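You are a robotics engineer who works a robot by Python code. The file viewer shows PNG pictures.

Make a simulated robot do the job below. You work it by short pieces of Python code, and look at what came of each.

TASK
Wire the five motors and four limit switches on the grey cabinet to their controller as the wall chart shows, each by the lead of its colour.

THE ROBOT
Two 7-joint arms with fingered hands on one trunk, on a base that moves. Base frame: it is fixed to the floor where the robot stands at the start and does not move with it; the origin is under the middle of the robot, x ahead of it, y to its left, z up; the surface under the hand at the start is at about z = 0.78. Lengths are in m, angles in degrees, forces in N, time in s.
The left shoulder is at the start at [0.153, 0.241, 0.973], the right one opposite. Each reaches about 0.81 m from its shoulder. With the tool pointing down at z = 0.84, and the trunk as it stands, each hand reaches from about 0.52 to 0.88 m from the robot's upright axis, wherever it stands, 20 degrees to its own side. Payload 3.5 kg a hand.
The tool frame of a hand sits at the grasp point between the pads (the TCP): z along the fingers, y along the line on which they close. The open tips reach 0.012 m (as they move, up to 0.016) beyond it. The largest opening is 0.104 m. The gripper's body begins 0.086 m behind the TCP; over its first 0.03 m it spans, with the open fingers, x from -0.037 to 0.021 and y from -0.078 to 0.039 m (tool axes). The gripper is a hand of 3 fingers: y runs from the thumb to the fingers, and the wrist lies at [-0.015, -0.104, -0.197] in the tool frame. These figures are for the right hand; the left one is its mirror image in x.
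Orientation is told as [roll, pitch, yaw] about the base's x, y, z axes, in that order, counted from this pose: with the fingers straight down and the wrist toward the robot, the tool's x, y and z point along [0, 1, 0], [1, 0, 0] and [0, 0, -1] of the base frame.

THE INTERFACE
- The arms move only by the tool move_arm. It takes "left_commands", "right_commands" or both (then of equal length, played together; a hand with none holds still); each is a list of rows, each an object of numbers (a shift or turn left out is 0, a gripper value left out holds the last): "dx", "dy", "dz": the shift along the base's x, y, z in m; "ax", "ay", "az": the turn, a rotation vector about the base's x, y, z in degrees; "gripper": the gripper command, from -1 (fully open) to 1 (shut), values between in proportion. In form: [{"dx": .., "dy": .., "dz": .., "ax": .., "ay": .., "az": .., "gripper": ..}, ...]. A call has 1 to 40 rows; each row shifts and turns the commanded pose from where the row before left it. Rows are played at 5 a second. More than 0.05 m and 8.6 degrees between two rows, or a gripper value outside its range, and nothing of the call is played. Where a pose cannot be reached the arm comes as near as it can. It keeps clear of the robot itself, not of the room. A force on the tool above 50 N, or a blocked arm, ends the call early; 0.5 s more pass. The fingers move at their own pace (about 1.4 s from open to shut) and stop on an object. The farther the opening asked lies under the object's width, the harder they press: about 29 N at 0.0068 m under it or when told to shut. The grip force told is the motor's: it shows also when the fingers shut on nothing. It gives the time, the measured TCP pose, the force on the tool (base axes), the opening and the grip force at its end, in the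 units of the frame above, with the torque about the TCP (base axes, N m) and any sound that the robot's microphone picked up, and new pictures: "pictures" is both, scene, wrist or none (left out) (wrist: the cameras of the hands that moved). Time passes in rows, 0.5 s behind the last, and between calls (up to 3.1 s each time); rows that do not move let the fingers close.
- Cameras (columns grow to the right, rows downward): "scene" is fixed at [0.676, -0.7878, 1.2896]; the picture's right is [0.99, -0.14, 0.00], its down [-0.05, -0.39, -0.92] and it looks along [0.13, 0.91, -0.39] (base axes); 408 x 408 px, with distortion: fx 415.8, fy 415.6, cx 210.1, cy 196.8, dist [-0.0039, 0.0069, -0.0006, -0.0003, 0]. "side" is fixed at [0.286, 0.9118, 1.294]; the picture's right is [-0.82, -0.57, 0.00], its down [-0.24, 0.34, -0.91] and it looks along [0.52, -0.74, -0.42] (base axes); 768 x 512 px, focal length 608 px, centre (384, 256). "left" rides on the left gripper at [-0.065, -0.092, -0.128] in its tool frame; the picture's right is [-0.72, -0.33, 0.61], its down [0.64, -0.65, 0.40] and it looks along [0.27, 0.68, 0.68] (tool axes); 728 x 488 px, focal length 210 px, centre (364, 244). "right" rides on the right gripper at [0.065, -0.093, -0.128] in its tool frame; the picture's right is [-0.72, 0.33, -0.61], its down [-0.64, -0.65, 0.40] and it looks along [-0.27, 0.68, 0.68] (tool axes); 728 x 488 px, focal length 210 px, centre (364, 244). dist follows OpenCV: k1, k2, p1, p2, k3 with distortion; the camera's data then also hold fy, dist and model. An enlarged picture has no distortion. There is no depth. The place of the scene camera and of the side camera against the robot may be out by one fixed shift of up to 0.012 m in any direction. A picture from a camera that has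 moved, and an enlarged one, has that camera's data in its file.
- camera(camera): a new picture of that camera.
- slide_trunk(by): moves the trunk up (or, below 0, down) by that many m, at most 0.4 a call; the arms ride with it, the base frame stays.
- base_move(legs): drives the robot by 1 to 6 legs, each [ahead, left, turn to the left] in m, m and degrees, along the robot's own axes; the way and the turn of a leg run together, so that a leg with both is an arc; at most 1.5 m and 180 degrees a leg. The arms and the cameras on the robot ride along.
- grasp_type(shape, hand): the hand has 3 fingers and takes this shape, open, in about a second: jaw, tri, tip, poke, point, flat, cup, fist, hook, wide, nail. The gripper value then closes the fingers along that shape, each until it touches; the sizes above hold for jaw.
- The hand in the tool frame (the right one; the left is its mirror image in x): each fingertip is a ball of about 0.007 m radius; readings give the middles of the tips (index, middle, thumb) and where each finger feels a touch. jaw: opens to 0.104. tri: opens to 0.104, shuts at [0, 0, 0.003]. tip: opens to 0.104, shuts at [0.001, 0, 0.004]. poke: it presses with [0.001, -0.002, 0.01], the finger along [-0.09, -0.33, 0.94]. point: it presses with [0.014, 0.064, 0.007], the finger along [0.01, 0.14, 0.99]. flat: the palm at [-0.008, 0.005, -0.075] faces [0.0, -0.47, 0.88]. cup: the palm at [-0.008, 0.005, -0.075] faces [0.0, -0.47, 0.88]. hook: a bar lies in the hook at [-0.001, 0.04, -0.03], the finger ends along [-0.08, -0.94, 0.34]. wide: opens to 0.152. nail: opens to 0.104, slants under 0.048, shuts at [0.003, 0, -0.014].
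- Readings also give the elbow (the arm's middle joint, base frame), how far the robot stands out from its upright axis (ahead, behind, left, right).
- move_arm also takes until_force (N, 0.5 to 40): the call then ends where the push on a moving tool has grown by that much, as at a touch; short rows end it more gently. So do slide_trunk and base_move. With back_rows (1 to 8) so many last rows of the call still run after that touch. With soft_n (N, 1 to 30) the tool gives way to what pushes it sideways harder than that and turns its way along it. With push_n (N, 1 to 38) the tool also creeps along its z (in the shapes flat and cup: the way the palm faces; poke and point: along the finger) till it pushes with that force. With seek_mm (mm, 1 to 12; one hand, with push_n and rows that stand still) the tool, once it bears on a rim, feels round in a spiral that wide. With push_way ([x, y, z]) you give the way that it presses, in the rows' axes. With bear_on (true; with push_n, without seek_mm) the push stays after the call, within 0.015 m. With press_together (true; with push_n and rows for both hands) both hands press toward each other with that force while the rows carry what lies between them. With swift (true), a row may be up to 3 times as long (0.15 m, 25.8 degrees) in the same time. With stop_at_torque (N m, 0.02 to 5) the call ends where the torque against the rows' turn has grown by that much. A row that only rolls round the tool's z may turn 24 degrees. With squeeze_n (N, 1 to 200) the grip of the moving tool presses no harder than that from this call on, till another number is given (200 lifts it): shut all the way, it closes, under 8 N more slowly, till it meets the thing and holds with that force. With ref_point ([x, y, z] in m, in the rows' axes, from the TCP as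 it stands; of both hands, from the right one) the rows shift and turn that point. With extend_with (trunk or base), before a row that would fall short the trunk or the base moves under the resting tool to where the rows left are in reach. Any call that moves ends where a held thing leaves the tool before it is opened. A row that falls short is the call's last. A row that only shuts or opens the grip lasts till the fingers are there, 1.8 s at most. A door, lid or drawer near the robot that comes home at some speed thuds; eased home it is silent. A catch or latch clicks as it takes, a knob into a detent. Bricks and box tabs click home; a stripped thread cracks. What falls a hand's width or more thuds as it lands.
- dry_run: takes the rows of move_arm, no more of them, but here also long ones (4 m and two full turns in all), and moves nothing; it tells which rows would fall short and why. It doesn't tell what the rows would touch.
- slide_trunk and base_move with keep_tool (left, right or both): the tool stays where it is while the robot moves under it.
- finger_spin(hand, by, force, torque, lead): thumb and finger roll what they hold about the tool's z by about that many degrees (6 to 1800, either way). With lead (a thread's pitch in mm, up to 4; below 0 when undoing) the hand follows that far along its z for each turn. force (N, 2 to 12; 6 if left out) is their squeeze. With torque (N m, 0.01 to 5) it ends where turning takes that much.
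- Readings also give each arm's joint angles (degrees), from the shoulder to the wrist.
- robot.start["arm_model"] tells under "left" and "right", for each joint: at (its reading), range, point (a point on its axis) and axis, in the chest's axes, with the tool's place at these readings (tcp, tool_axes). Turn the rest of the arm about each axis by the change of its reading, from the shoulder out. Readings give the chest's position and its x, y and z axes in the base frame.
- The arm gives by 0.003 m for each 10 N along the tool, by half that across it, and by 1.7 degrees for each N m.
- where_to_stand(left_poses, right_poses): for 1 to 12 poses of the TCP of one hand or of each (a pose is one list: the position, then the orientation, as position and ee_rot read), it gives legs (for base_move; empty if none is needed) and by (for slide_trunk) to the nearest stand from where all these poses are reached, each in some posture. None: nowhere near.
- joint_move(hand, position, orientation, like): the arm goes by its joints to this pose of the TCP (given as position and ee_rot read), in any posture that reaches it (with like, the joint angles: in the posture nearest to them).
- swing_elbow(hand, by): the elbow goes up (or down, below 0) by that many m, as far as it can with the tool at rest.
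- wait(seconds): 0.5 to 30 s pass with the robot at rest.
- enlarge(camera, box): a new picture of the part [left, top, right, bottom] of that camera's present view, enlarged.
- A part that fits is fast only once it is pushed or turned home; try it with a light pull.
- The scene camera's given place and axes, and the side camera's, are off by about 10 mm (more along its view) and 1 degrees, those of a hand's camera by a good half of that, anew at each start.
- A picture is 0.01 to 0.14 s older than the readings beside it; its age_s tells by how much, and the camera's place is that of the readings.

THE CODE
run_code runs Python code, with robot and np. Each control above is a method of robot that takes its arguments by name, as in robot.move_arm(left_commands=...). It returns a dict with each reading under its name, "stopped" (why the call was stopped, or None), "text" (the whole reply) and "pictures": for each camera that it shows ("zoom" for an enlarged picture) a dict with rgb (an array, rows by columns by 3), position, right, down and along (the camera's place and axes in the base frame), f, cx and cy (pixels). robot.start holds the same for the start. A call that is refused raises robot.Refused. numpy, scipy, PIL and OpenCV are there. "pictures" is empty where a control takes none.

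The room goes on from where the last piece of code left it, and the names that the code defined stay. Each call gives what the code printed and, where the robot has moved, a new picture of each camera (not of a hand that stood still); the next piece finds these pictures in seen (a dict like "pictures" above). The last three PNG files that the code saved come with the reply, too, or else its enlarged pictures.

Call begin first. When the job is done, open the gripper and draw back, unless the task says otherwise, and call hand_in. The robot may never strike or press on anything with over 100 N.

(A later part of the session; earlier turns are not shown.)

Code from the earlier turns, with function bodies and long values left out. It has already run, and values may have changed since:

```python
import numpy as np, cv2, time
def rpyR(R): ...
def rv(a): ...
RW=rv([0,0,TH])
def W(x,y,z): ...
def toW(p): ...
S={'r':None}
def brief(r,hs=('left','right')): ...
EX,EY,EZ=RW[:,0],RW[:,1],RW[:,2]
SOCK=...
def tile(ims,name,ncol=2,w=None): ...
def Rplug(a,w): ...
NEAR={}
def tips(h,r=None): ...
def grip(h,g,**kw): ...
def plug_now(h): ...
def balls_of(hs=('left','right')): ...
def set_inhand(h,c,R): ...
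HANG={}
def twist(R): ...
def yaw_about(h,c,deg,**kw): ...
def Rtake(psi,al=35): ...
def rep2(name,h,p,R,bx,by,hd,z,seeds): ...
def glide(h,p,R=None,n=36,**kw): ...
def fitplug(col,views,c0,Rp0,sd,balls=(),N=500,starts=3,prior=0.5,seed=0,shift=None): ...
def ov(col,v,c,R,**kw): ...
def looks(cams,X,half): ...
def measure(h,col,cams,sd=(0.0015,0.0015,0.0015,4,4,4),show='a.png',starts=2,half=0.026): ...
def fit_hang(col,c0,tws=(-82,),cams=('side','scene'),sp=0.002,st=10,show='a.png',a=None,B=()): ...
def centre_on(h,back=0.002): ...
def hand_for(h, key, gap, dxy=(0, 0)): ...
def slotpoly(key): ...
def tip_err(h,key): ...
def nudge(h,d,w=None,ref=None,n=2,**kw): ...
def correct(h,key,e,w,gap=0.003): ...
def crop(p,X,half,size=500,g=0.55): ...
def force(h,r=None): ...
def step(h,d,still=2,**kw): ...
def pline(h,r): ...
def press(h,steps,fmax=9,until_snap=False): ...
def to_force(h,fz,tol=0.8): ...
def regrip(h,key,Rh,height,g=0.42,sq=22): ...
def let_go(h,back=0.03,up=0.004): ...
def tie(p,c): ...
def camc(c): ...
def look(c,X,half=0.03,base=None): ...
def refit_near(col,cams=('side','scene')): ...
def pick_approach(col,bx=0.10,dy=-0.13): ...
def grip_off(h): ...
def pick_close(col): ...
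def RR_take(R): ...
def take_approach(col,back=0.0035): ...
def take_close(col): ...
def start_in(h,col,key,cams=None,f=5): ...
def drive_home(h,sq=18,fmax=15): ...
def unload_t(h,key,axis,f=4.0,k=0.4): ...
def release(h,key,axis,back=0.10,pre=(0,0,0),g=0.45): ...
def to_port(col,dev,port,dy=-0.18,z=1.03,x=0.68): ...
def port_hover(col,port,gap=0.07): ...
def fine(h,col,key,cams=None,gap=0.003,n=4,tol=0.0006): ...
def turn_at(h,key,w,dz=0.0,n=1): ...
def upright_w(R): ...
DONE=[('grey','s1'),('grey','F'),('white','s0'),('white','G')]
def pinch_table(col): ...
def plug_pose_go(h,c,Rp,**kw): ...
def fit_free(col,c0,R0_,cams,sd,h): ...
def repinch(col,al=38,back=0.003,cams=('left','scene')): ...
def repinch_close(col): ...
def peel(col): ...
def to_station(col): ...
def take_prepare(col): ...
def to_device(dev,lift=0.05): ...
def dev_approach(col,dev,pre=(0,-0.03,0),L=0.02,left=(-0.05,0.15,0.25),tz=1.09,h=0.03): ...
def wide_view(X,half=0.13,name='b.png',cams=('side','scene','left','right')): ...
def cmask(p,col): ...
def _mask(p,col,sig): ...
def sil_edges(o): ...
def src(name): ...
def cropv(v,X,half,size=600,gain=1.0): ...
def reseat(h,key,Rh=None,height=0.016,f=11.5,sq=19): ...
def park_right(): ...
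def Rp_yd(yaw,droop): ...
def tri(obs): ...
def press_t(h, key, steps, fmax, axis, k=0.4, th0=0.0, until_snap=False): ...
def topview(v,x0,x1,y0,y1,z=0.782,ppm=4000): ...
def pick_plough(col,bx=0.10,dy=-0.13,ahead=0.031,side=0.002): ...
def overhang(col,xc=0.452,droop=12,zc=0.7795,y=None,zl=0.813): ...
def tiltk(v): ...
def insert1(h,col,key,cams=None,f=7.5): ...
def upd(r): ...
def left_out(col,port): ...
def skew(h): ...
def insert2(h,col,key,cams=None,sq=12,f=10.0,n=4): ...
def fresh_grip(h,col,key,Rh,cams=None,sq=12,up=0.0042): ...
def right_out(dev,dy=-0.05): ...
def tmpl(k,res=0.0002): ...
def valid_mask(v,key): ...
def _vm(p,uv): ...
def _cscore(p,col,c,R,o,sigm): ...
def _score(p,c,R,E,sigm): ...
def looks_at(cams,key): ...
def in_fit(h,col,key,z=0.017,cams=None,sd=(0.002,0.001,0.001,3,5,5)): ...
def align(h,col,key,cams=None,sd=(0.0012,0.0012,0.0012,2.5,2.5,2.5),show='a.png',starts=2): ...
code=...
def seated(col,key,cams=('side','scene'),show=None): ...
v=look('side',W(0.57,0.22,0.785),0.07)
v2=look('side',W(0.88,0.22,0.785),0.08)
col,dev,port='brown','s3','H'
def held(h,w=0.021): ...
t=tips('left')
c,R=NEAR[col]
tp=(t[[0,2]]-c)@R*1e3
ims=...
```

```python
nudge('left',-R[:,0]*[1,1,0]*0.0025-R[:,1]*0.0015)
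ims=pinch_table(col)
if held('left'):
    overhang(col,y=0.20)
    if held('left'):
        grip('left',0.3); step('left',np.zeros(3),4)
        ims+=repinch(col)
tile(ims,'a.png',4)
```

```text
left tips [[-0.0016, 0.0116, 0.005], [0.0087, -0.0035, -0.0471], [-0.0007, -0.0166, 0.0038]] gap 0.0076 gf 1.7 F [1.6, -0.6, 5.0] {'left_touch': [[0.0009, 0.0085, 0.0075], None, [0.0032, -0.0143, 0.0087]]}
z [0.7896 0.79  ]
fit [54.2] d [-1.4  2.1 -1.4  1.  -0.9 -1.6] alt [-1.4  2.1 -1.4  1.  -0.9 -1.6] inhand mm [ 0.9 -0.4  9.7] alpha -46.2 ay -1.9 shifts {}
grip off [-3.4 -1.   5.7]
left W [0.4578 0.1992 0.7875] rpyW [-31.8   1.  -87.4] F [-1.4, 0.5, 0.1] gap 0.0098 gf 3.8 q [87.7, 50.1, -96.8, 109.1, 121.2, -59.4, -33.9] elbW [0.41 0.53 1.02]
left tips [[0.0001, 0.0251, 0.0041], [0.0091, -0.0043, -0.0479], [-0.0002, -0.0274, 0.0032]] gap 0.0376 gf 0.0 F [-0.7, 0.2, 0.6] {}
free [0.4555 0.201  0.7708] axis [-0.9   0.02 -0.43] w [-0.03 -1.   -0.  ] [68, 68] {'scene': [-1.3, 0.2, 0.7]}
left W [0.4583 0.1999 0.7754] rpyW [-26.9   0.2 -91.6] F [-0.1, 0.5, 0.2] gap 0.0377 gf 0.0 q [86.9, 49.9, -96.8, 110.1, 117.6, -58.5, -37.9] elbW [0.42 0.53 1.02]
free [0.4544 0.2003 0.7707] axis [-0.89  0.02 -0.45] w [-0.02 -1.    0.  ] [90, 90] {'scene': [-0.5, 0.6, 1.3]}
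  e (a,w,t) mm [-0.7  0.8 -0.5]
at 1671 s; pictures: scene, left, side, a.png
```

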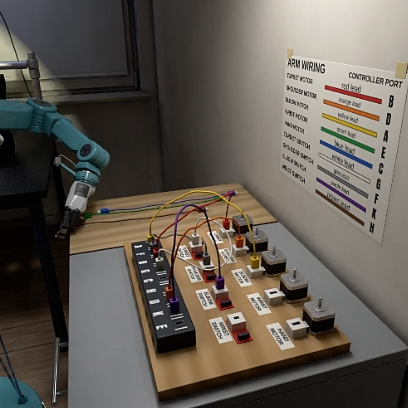

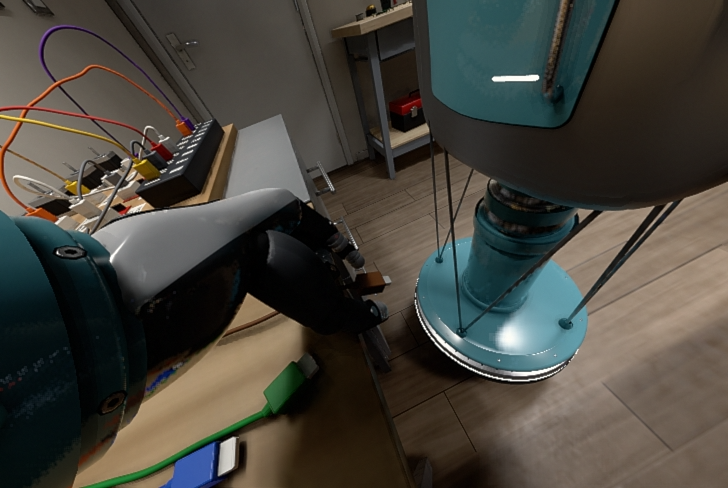

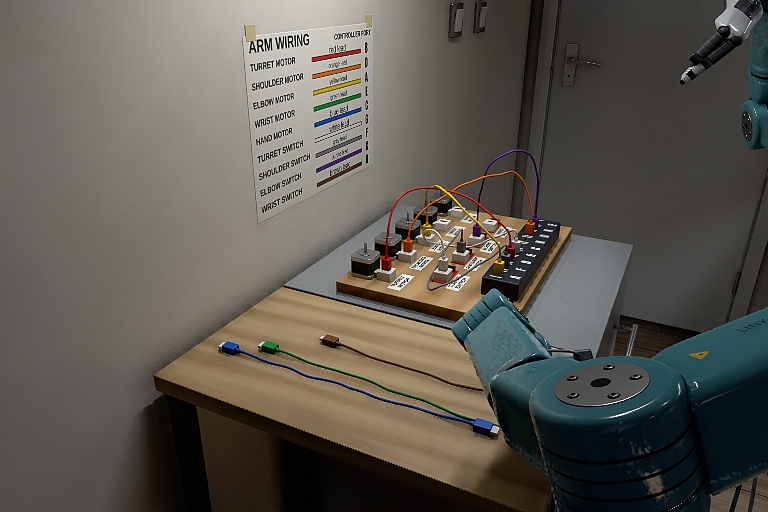

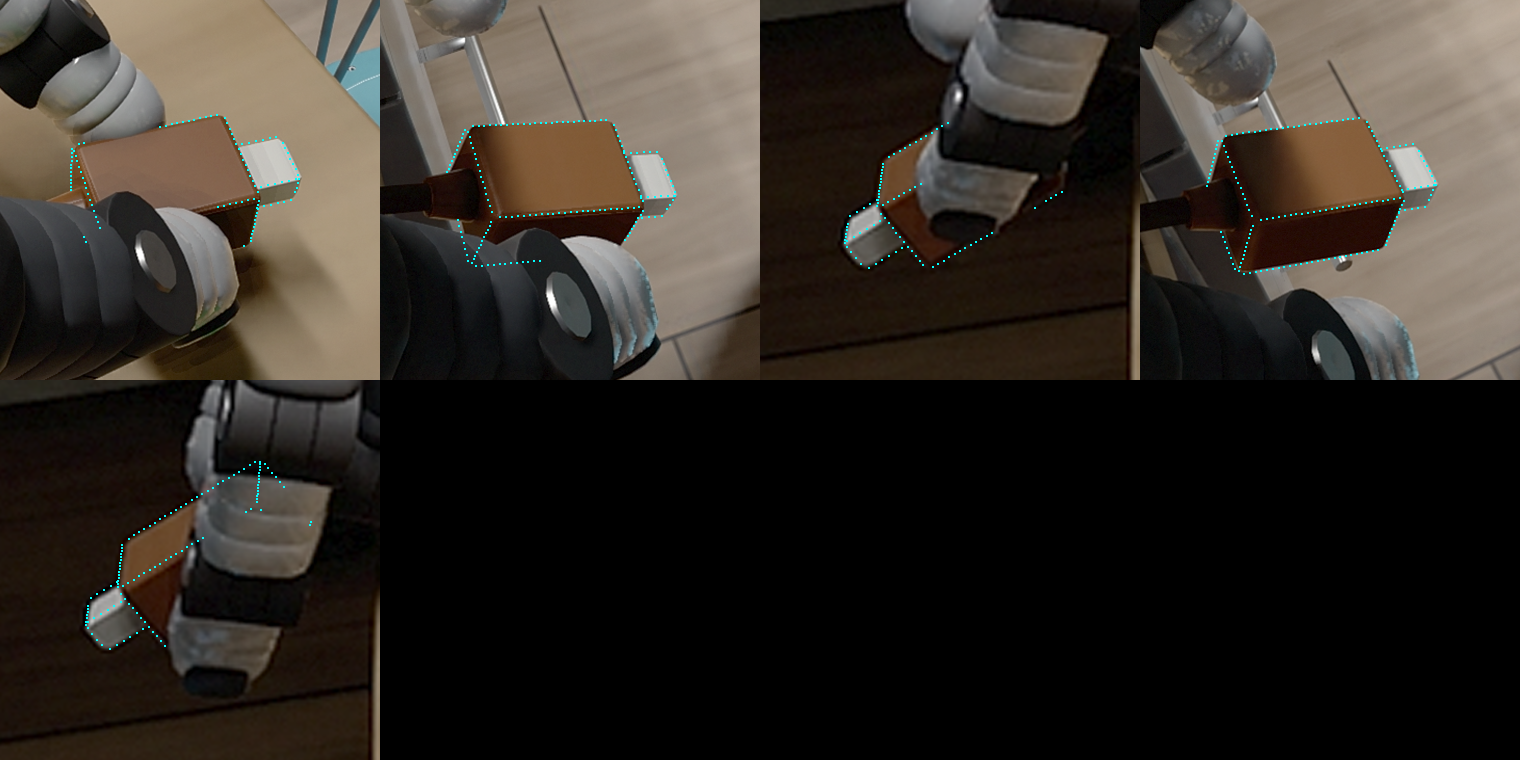

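```python
ims=repinch_close(col)
off=grip_off('left')
if abs(off[2])<2.2 and S['r']['left_grasp_force']>7:
    peel(col); ims+=to_station(col)
    print('psi',rpyR(RW.T@RR_take(HANG['R']))[2]-90)
tile(ims,'a.png',4)
```

```text
left tips [[-0.0021, 0.0181, 0.0027], [0.0093, -0.0046, -0.0492], [-0.0003, -0.0167, 0.0014]] gap 0.0279 gf 0.0 F [-0.5, -0.4, -0.7] {}
left tips [[0.0001, 0.013, 0.0031], [0.009, -0.0047, -0.0481], [-0.0005, -0.0126, 0.003]] gap 0.0153 gf 4.5 F [0.3, 0.6, -0.3] {'left_touch': [[-0.0008, 0.0083, 0.0039], None, [0.0004, -0.0071, 0.0015]]}
left tips [[-0.0011, 0.0134, 0.0039], [0.0074, -0.0031, -0.058], [0.0001, -0.0116, 0.0033]] gap 0.0119 gf 8.6 F [0.9, -0.5, 0.1] {'left_touch': [[-0.0008, 0.0075, 0.0042], None, [0.0005, -0.0071, 0.0031]]}
fit [67.9, 67.7] d [ 0.   1.4  0.4  0.9 -1.   0.4] alt [-0.1  1.3  0.6  0.9 -1.   0.5] inhand mm [-1.4  1.2  5.5] alpha -37.7 ay 1.0 shifts {'scene': [-0.3, 0.3, 0.7]}
grip off [-2.1 -0.2  0.5]
left W [0.6898 0.17   1.3112] rpyW [-89.9  -0.1   0.3] F [-0.5, -0.5, -0.6] gap 0.0109 gf 8.9 q [137.1, 52.7, -95.6, 96.3, 132.1, -19.5, 71.7] elbW [0.39 0.54 1.2 ]
chest [0.1532, 0.0976, 1.1688] None
base [ 0.1067  0.1735 -0.2   ] None
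left W [0.6951 0.0447 1.3871] rpyW [-89.8   0.1   0.2] F [-0.9, 0.2, -0.3] gap 0.0101 gf 9.2 q [107.2, 12.6, -60.8, 79.1, 62.9, -35.7, 115.0] elbW [0.48 0.45 1.23]
hang [0.697  0.0843 1.0071] twist -77.0 axis [ 0.006  0.022 -1.   ] [(141, -77), (96, -1), (70, 61)] {'side': [-0.0, -0.0, 0.0], 'scene': [-0.0, 0.0, 0.1]}
psi -76.9630786596216
at 1704 s; pictures: scene, right, left, side, a.png
```

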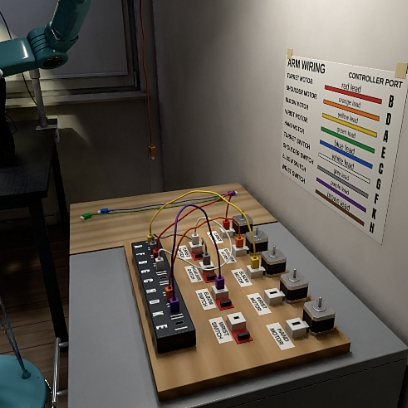

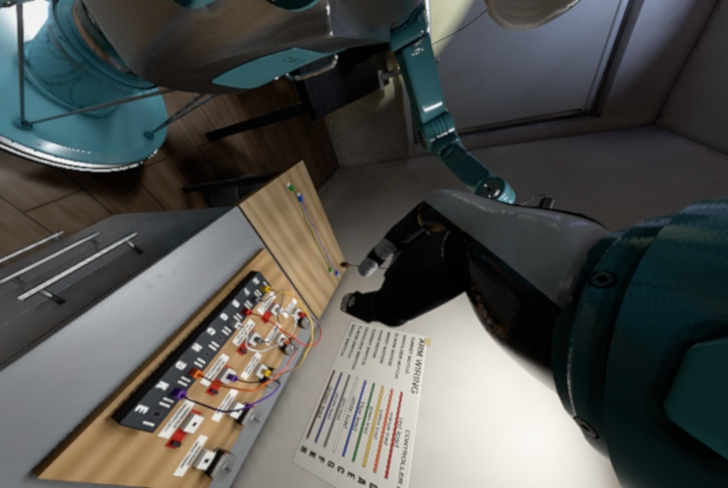

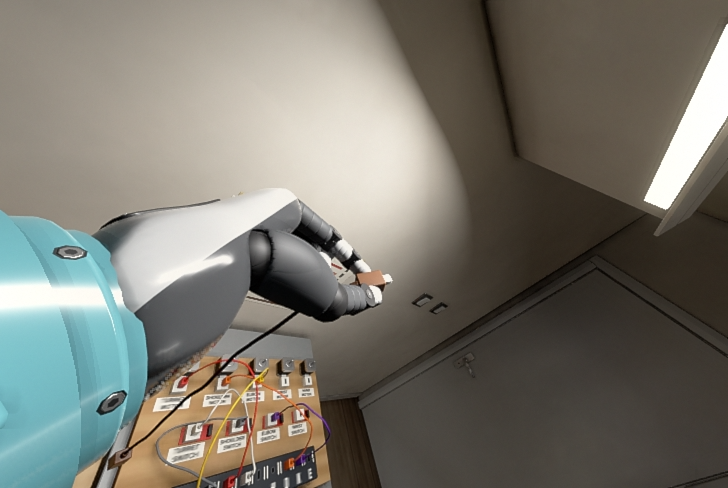

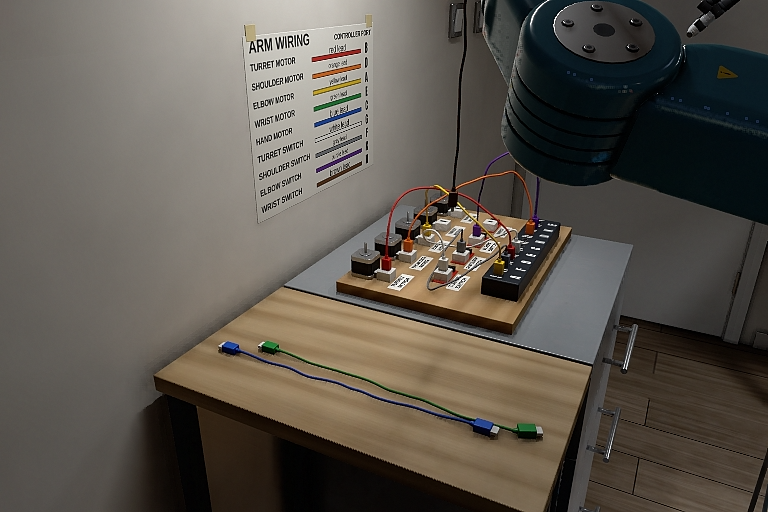

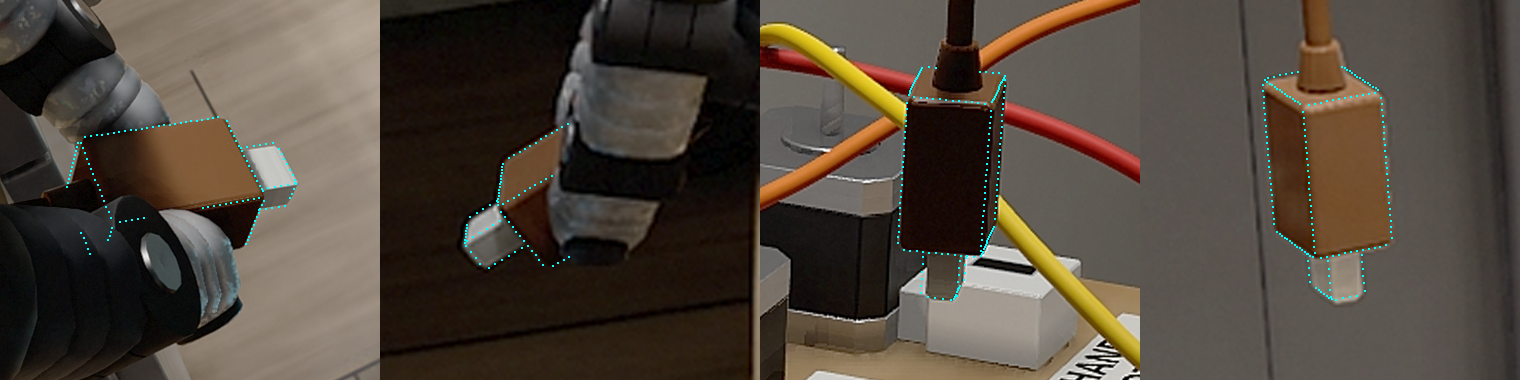

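```python
import glob, re
fs=sorted(glob.glob('lib*.py'),key=lambda s:int(re.findall(r'\d+',s)[0]))
def src2(name):
    out=None
    for f in fs:
        t=open(f).read()
        m=re.search(r'^def '+name+r'\(.*?(?=^\S|\Z)',t,re.S|re.M)
        if m: out=(f,m.group(0))
    if out: print('#',out[0]); print(out[1])
    else: print('no src',name)
for n in ['take_prepare','take_approach','take_close','to_device','dev_approach','fine','insert1','insert2','right_out','release','park_right','to_port','left_out','seated']:
    src2(n)
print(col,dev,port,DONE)
```

```text
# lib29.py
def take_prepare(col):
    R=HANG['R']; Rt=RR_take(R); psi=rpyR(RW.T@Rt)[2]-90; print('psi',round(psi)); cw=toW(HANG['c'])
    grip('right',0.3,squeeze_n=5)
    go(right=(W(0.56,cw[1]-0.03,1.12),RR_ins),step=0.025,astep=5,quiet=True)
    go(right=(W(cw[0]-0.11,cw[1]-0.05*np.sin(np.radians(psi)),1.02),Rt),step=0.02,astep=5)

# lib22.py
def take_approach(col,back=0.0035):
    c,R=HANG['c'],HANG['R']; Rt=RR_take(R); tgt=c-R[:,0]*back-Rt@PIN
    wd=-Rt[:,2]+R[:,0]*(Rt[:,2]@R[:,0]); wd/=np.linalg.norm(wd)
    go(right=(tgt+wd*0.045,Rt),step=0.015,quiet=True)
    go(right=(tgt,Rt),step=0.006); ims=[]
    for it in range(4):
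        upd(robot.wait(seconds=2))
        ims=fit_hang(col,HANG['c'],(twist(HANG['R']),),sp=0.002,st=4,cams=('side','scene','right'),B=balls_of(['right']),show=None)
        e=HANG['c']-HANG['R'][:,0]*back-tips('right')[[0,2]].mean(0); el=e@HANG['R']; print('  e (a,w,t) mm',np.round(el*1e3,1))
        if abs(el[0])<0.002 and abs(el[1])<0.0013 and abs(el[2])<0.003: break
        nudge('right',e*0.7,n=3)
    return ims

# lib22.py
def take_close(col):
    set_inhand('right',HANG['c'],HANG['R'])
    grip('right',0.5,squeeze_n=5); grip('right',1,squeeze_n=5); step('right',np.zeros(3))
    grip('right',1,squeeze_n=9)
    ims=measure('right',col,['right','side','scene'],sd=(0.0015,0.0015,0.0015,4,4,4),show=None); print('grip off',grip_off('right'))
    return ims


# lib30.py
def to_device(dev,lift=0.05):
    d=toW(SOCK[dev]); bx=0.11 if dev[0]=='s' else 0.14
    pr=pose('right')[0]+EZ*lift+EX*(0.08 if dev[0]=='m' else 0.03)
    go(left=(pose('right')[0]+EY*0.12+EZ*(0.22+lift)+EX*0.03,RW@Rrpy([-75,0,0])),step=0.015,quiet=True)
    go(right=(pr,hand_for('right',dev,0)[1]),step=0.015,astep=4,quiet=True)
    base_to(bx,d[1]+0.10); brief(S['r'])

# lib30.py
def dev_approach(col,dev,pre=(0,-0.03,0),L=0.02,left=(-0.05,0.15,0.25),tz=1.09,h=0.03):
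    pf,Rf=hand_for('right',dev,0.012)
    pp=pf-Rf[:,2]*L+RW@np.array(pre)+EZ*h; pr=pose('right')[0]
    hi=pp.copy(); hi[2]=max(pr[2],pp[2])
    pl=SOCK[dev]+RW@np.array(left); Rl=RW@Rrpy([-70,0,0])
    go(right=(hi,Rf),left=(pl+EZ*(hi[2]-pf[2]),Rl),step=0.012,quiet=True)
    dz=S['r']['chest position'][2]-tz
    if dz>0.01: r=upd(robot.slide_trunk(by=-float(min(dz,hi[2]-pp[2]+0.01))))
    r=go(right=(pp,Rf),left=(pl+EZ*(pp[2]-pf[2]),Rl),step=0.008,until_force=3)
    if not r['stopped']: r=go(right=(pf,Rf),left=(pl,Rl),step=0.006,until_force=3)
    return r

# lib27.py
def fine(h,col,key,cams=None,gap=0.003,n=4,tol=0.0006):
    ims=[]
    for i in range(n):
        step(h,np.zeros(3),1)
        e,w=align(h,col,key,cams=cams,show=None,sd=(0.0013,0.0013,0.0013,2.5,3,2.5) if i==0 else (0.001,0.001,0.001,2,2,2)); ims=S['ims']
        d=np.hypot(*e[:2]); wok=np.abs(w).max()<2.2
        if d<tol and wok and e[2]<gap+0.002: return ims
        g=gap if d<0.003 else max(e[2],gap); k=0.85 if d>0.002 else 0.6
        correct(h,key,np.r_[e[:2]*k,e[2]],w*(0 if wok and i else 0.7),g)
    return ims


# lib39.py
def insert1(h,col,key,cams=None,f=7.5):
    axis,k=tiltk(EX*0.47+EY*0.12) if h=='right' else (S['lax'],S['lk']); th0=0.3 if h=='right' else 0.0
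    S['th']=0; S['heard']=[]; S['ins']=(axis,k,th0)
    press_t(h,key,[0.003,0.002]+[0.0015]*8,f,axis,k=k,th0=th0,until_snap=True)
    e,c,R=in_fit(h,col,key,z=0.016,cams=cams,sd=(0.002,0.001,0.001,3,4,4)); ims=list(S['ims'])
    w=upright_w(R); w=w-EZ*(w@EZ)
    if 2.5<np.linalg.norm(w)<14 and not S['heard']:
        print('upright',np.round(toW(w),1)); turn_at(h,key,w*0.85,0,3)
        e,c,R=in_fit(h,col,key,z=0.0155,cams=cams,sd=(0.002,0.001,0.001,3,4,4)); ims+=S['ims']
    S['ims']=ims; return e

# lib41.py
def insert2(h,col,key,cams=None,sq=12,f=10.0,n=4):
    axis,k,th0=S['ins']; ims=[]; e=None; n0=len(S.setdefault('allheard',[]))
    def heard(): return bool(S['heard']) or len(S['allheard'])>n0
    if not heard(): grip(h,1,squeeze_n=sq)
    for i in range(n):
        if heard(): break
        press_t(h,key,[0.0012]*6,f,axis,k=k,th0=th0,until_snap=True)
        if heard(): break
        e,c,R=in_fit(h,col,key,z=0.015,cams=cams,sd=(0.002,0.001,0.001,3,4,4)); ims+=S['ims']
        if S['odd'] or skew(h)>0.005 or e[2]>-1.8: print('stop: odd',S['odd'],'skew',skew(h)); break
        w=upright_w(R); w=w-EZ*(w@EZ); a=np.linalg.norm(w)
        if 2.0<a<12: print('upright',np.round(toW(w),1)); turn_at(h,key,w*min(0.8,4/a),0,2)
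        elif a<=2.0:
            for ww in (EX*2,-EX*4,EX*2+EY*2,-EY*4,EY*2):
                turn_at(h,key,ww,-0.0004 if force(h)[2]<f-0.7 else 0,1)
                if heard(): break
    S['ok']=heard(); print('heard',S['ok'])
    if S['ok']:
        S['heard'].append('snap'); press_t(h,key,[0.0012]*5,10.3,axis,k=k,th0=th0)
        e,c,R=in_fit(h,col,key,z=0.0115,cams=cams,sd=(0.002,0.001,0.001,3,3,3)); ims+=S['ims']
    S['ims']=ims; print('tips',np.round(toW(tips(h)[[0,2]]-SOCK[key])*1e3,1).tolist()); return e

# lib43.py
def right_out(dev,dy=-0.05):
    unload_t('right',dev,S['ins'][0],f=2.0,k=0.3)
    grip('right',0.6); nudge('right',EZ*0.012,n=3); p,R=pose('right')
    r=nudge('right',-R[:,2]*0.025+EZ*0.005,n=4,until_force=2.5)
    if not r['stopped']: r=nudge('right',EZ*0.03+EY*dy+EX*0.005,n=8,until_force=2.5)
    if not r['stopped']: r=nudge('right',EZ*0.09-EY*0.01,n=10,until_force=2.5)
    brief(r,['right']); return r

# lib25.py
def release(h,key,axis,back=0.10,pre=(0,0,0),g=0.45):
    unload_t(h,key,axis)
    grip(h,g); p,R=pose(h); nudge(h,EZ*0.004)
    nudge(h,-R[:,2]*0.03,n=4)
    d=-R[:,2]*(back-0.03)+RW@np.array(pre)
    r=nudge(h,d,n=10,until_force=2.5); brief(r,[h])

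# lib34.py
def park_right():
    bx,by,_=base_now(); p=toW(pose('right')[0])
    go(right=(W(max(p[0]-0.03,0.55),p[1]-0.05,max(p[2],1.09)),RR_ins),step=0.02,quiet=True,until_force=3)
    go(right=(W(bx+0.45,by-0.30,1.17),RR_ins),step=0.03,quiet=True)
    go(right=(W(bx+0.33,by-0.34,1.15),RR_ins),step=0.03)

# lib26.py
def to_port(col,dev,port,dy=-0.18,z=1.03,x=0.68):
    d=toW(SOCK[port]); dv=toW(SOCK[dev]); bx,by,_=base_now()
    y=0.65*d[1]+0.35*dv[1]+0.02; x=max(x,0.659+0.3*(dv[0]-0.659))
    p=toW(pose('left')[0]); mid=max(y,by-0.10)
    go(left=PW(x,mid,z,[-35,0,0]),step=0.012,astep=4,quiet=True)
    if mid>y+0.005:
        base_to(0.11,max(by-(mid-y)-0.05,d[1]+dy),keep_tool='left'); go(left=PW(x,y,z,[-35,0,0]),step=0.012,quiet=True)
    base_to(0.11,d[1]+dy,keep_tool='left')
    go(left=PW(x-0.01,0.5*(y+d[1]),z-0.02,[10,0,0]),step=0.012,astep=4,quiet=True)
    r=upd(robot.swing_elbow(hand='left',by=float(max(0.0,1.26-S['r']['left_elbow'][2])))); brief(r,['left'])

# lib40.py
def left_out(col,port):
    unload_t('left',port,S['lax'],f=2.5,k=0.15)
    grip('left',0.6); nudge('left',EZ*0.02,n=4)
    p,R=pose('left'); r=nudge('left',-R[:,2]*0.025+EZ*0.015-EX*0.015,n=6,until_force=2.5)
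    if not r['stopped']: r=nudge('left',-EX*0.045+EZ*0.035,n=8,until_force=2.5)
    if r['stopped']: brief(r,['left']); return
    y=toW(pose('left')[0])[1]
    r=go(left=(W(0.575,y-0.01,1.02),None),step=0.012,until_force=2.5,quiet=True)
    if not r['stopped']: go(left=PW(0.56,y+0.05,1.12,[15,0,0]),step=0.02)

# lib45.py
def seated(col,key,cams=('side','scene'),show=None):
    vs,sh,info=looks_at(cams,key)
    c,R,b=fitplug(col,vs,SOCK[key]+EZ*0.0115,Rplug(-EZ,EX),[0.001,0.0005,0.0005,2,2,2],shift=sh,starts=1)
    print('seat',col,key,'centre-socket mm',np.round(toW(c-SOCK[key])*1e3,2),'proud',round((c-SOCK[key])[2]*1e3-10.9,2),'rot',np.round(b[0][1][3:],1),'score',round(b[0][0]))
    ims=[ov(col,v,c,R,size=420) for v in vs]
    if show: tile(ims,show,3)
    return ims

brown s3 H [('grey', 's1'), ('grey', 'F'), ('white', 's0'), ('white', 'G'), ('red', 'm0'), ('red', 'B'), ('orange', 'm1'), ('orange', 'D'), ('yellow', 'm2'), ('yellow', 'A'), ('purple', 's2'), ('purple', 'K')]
at 1704 s; pictures: none, as the robot has not moved
```

```python
take_prepare(col); ims=take_approach(col,back=0.004); tile(ims,'a.png',3)
```

```text
psi -77
right tips [[0.0, 0.0244, 0.0041], [-0.009, -0.0037, -0.0466], [0.0001, -0.0266, 0.0026]] gap 0.0353 gf 0.1 F [-0.5, 1.2, -0.7] {'left_touch': [[-0.0012, 0.0075, 0.0029], None, [0.0004, -0.0065, 0.003]]}
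right W [0.5886 0.1312 1.0213] rpyW [-34.5  -0.8  13.2] F [-0.9, -0.2, -0.2] gap 0.0352 gf 0.0 q [108.8, 6.3, -94.4, 107.4, 55.7, -110.4, 69.6] elbW [ 0.48 -0.08  1.22]
right W [0.6955 0.0869 1.0146] rpyW [-33.8  -0.6  13.3] F [-0.2, -0.6, 0.5] gap 0.0352 gf 0.2 q [110.2, 12.3, -100.8, 91.1, 52.9, -91.7, 55.2] elbW [ 0.48 -0.11  1.22]
hang [0.6937 0.0788 1.0063] twist -76.6 axis [ 0.008  0.014 -1.   ] [(171, -77)] {'side': [0.4, 0.1, -0.0], 'scene': [-0.3, 0.3, 1.0], 'right': [0.0, 0.0, 0.0]}
  e (a,w,t) mm [1.4 5.7 2.5]
hang [0.6945 0.0789 1.0071] twist -76.8 axis [ 0.004  0.003 -1.   ] [(192, -77)] {'side': [-0.4, 0.1, -0.8], 'scene': [-1.0, 0.2, 0.2], 'right': [0.0, 0.0, 0.0]}
  e (a,w,t) mm [ 0.8 -0.1  1. ]
at 1720 s; pictures: scene, right, side, a.png
```

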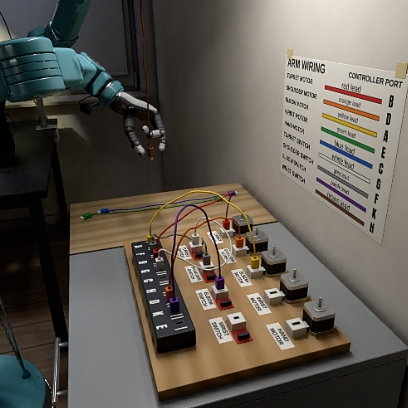

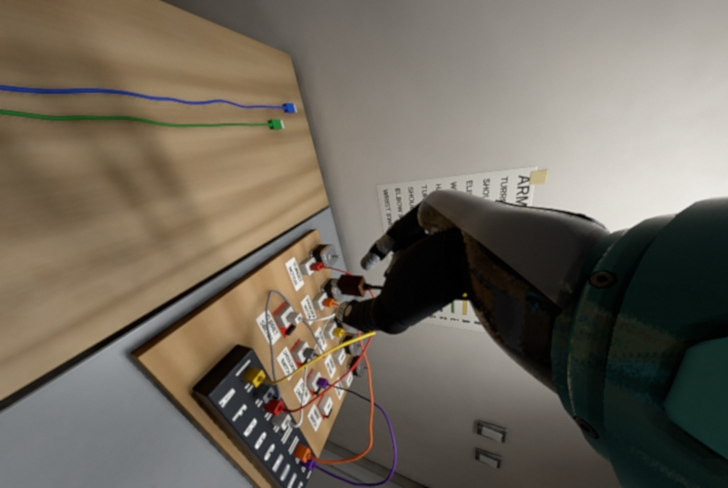

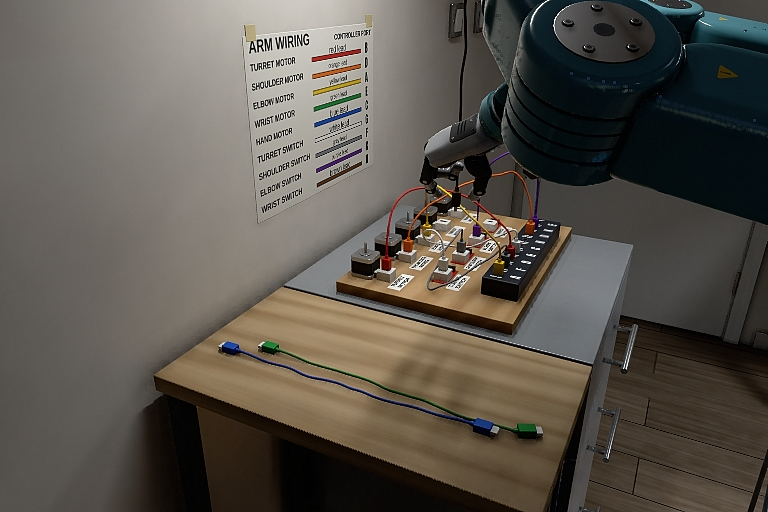

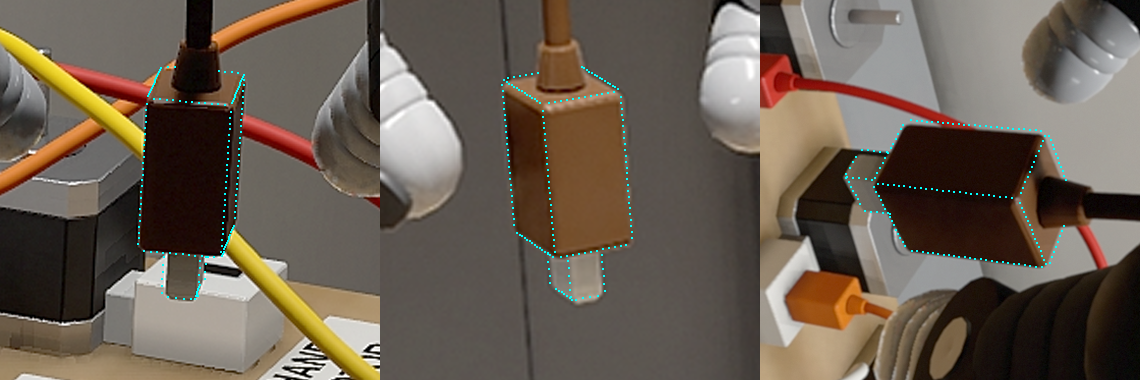

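```python
ims=take_close(col); tile(ims,'a.png',3); brief(S['r'])
```

```text
right tips [[0.0, 0.0187, 0.0039], [-0.0089, -0.0035, -0.048], [-0.0007, -0.0191, 0.0031]] gap 0.0259 gf 0.0 F [1.2, 0.3, -0.3] {'left_touch': [[-0.0005, 0.0081, 0.0039], None, [-0.001, -0.007, 0.0026]]}
right tips [[0.0005, 0.0107, 0.0034], [-0.0088, -0.0046, -0.0486], [0.0008, -0.0121, 0.002]] gap 0.0098 gf 5.4 F [0.0, 0.2, 0.2] {'left_touch': [[-0.0014, 0.008, 0.0042], None, [-0.0015, -0.0069, 0.0035]], 'right_touch': [[0.0, 0.0062, 0.0038], None, [-0.0002, -0.0064, 0.0033]]}
right tips [[0.0005, 0.0107, 0.0034], [-0.009, -0.0013, -0.0582], [0.0003, -0.011, 0.0029]] gap 0.0071 gf 8.6 F [0.4, 0.9, 0.0] {'left_touch': [[-0.0017, 0.0081, 0.004], None, [-0.0023, -0.0073, 0.0029]], 'right_touch': [[0.0003, 0.0067, 0.0036], None, [0.0002, -0.0058, 0.0035]]}
fit [132.5, 132.5] d [-0.5 -0.1 -1.9 -1.1 -1.6  3.5] alt [-0.5 -0.  -2.  -1.1 -1.6  3.5] inhand mm [ 2.5 -0.1  6.8] alpha 30.4 ay -1.9 shifts {'side': [-0.0, 0.4, -1.0], 'scene': [-0.6, 0.0, -0.2]}
grip off [-4.2 -0.   0.2]
left W [0.6953 0.0448 1.387 ] rpyW [-89.8   0.1   0.2] F [0.4, 0.1, -1.1] gap 0.0116 gf 9.0 q [107.2, 12.6, -60.8, 79.1, 62.9, -35.7, 115.0] elbW [0.48 0.45 1.22]
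right W [0.696  0.081  1.0147] rpyW [-33.8  -0.6  13.3] F [0.4, 0.9, 0.0] gap 0.0071 gf 8.6 q [110.2, 13.2, -100.8, 92.1, 52.7, -91.7, 55.2] elbW [ 0.48 -0.11  1.22]
at 1724 s; pictures: scene, right, side, a.png
```

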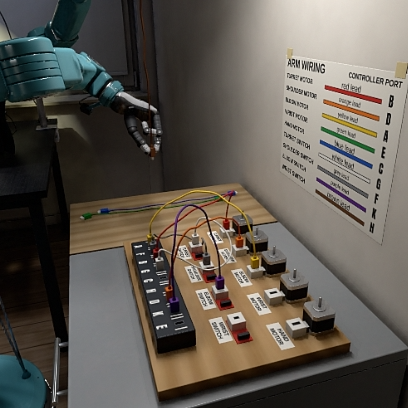

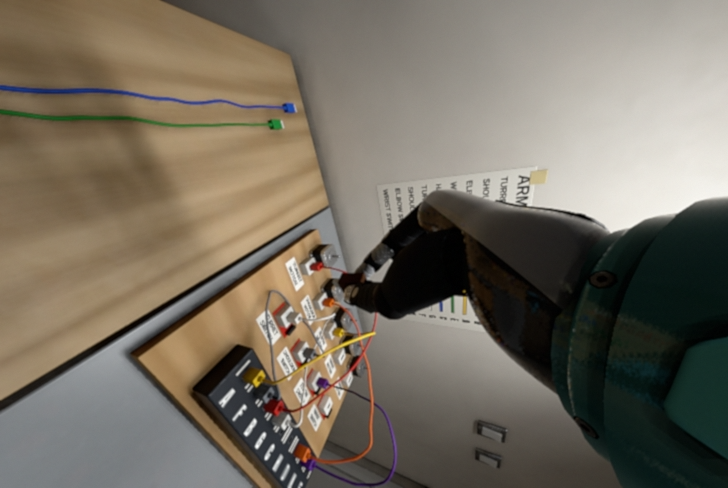

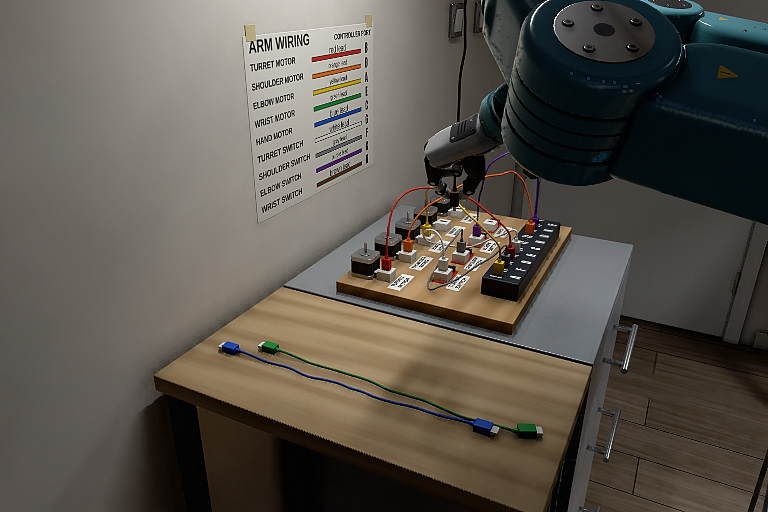

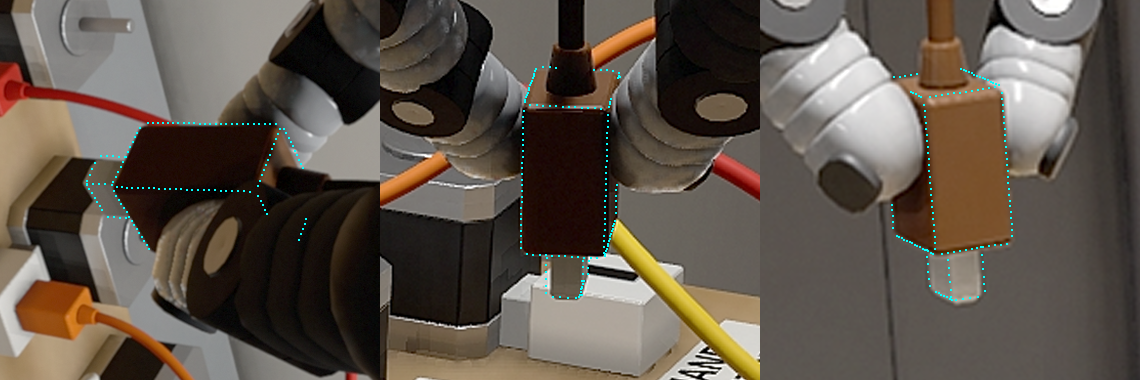

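```python
to_device(dev,lift=0.10); print(held('left'),held('right'))
```

```text
base [ 0.111  -0.2287  0.    ] None
left W [ 0.7286 -0.1972  1.3351] rpyW [-74.9   0.1  -0.1] F [0.3, 0.0, -1.3] gap 0.0128 gf 10.1 q [104.2, 31.7, -56.9, 80.2, 91.9, -48.1, 77.9] elbW [0.46 0.15 1.21]
right W [ 0.7295 -0.3187  1.1133] rpyW [-30.3  -1.8  88.5] F [-0.5, -0.7, -0.3] gap 0.0071 gf 9.3 q [109.7, 34.7, -83.5, 84.0, 102.2, -55.6, -48.8] elbW [ 0.45 -0.62  1.22]
True True
at 1735 s; pictures: scene, right, left, side
```

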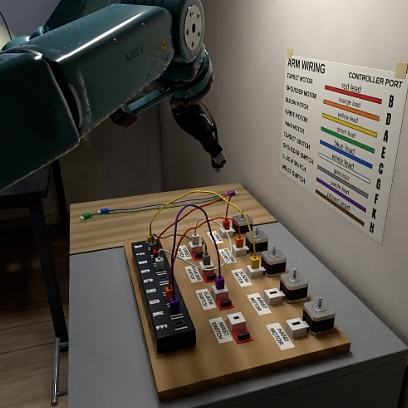

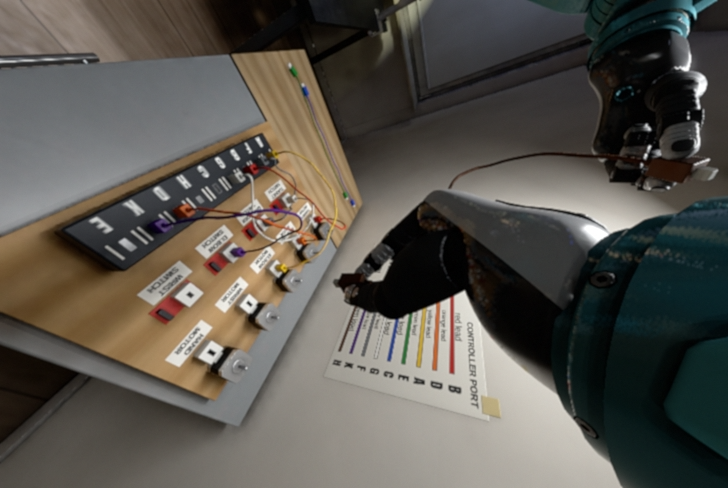

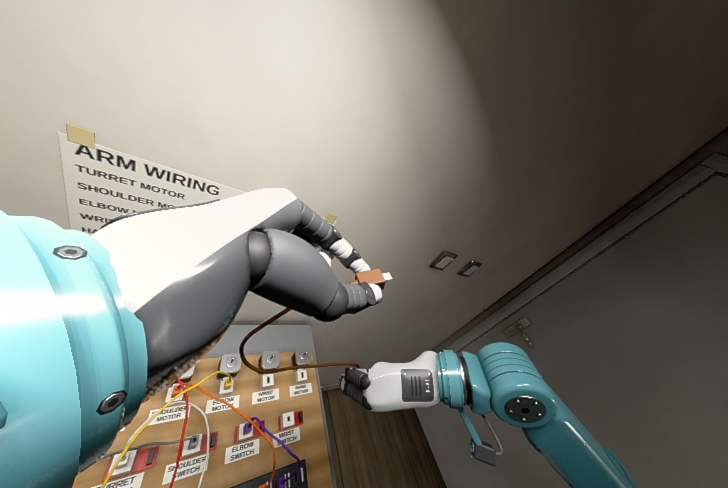

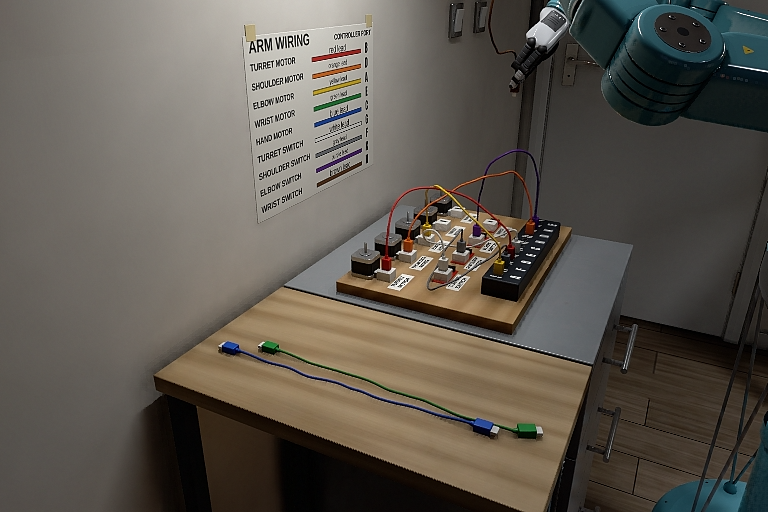

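```python
r=dev_approach(col,dev,pre=(0.006,-0.04,0),L=0,left=(-0.02,0.12,0.275),h=0.025); print(r['stopped'])
nudge('left',EZ*0.015-EX*0.005,n=3); r=upd(robot.swing_elbow(hand='left',by=0.2)); brief(r); print(held('left'),held('right'))
```

```text
left W [ 0.7395 -0.2051  1.118 ] rpyW [-69.8   0.2  -0.3] F [-0.3, 0.3, -0.8] gap 0.0111 gf 8.2 q [77.8, 24.5, -32.1, 97.0, 66.4, -61.3, 75.4] elbW [0.48 0.12 0.98]
right W [ 0.7655 -0.3676  0.8803] rpyW [-30.1  -2.1  89. ] F [-0.1, -0.1, -0.2] gap 0.0071 gf 9.1 q [72.8, 33.4, -46.2, 86.6, 76.3, -65.6, -61.8] elbW [ 0.45 -0.62  0.97]
left W [ 0.7408 -0.2058  1.0978] rpyW [-69.9  -0.2   0.1] F [0.0, -0.1, -0.3] gap 0.0128 gf 8.6 q [74.7, 24.9, -32.4, 98.2, 64.9, -59.1, 74.8] elbW [0.47 0.12 0.97]
right W [ 0.7588 -0.3268  0.8598] rpyW [-30.2  -1.6  89. ] F [-0.4, -0.6, 0.4] gap 0.0071 gf 9.0 q [71.3, 29.4, -49.1, 88.0, 70.3, -63.1, -56.9] elbW [ 0.46 -0.6   0.95]
None
left W [ 0.7355 -0.2057  1.1116] rpyW [-69.9  -0.1   0.1] F [-0.1, -0.6, 0.4] gap 0.0128 gf 9.5 q [125.6, 41.9, -106.5, 98.6, 93.3, -12.5, 90.5] elbW [0.45 0.2  1.17]
right W [ 0.7584 -0.3282  0.859 ] rpyW [-30.1  -1.6  89.1] F [-0.2, 0.7, 0.1] gap 0.0071 gf 8.8 q [70.6, 29.2, -49.3, 87.1, 70.4, -62.5, -57.7] elbW [ 0.45 -0.6   0.95]
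True True
at 1752 s; pictures: scene, right, left, side
```

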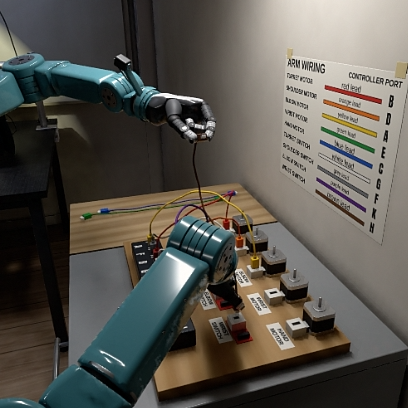

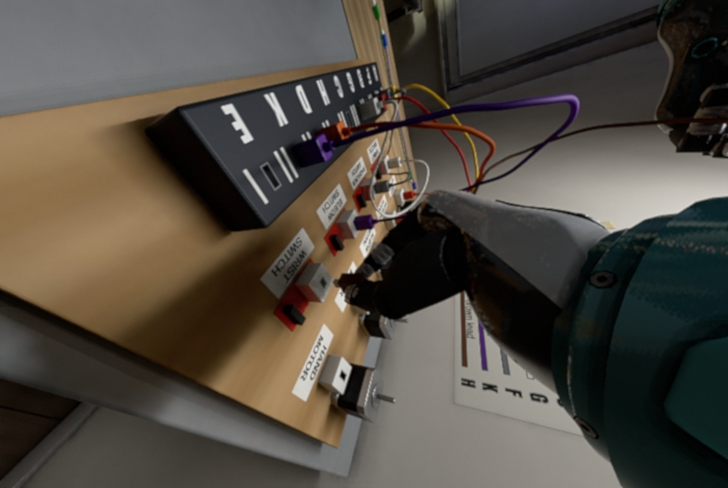

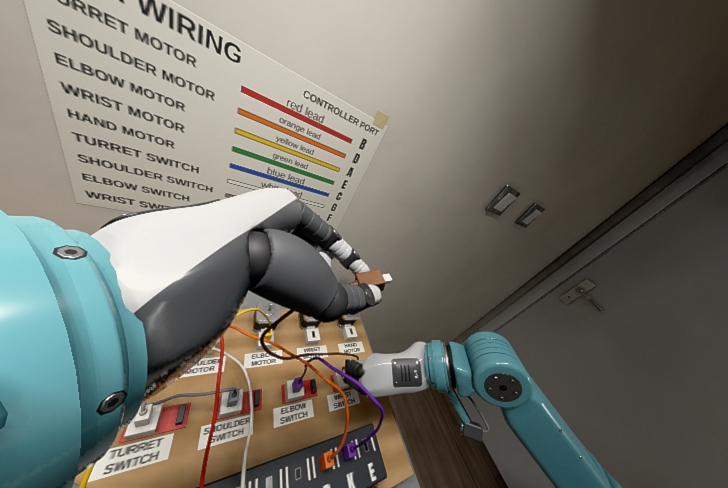

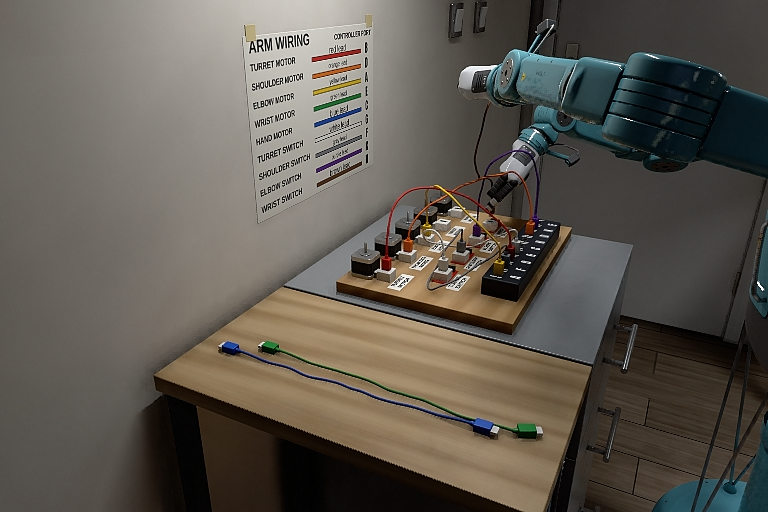

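```python
ims=fine('right',col,dev); tile(ims,'a.png',3); brief(S['r'],['right'])
```

```text
align [98.0, 98.0] {'right': (0.89, [-0.0, 1.0, 0.8])} tip err mm [ 0.72 -0.06 12.26] rot fix [ 2.2  0.5 -0.2] inhand [2.  1.4 7.1]
align [109.7, 109.5] {'right': (0.8, [-0.8, 0.4, -0.6])} tip err mm [-0.08  1.06  3.32] rot fix [-0.  -0.2 -0.7] inhand [3.8 0.3 7.3]
align [102.7, 102.3] {'right': (0.68, [-0.1, 0.2, 0.1])} tip err mm [-0.2   0.05  2.36] rot fix [ 0.2  0.1 -1. ] inhand [3.  0.2 7.3]
right W [ 0.758  -0.3271  0.8498] rpyW [-30.   -3.   88.6] F [0.3, -0.4, -1.1] gap 0.0071 gf 9.1 q [68.9, 29.6, -48.8, 87.2, 70.7, -60.7, -58.1] elbW [ 0.45 -0.6   0.95]
at 1754 s; pictures: scene, right, side, a.png
```

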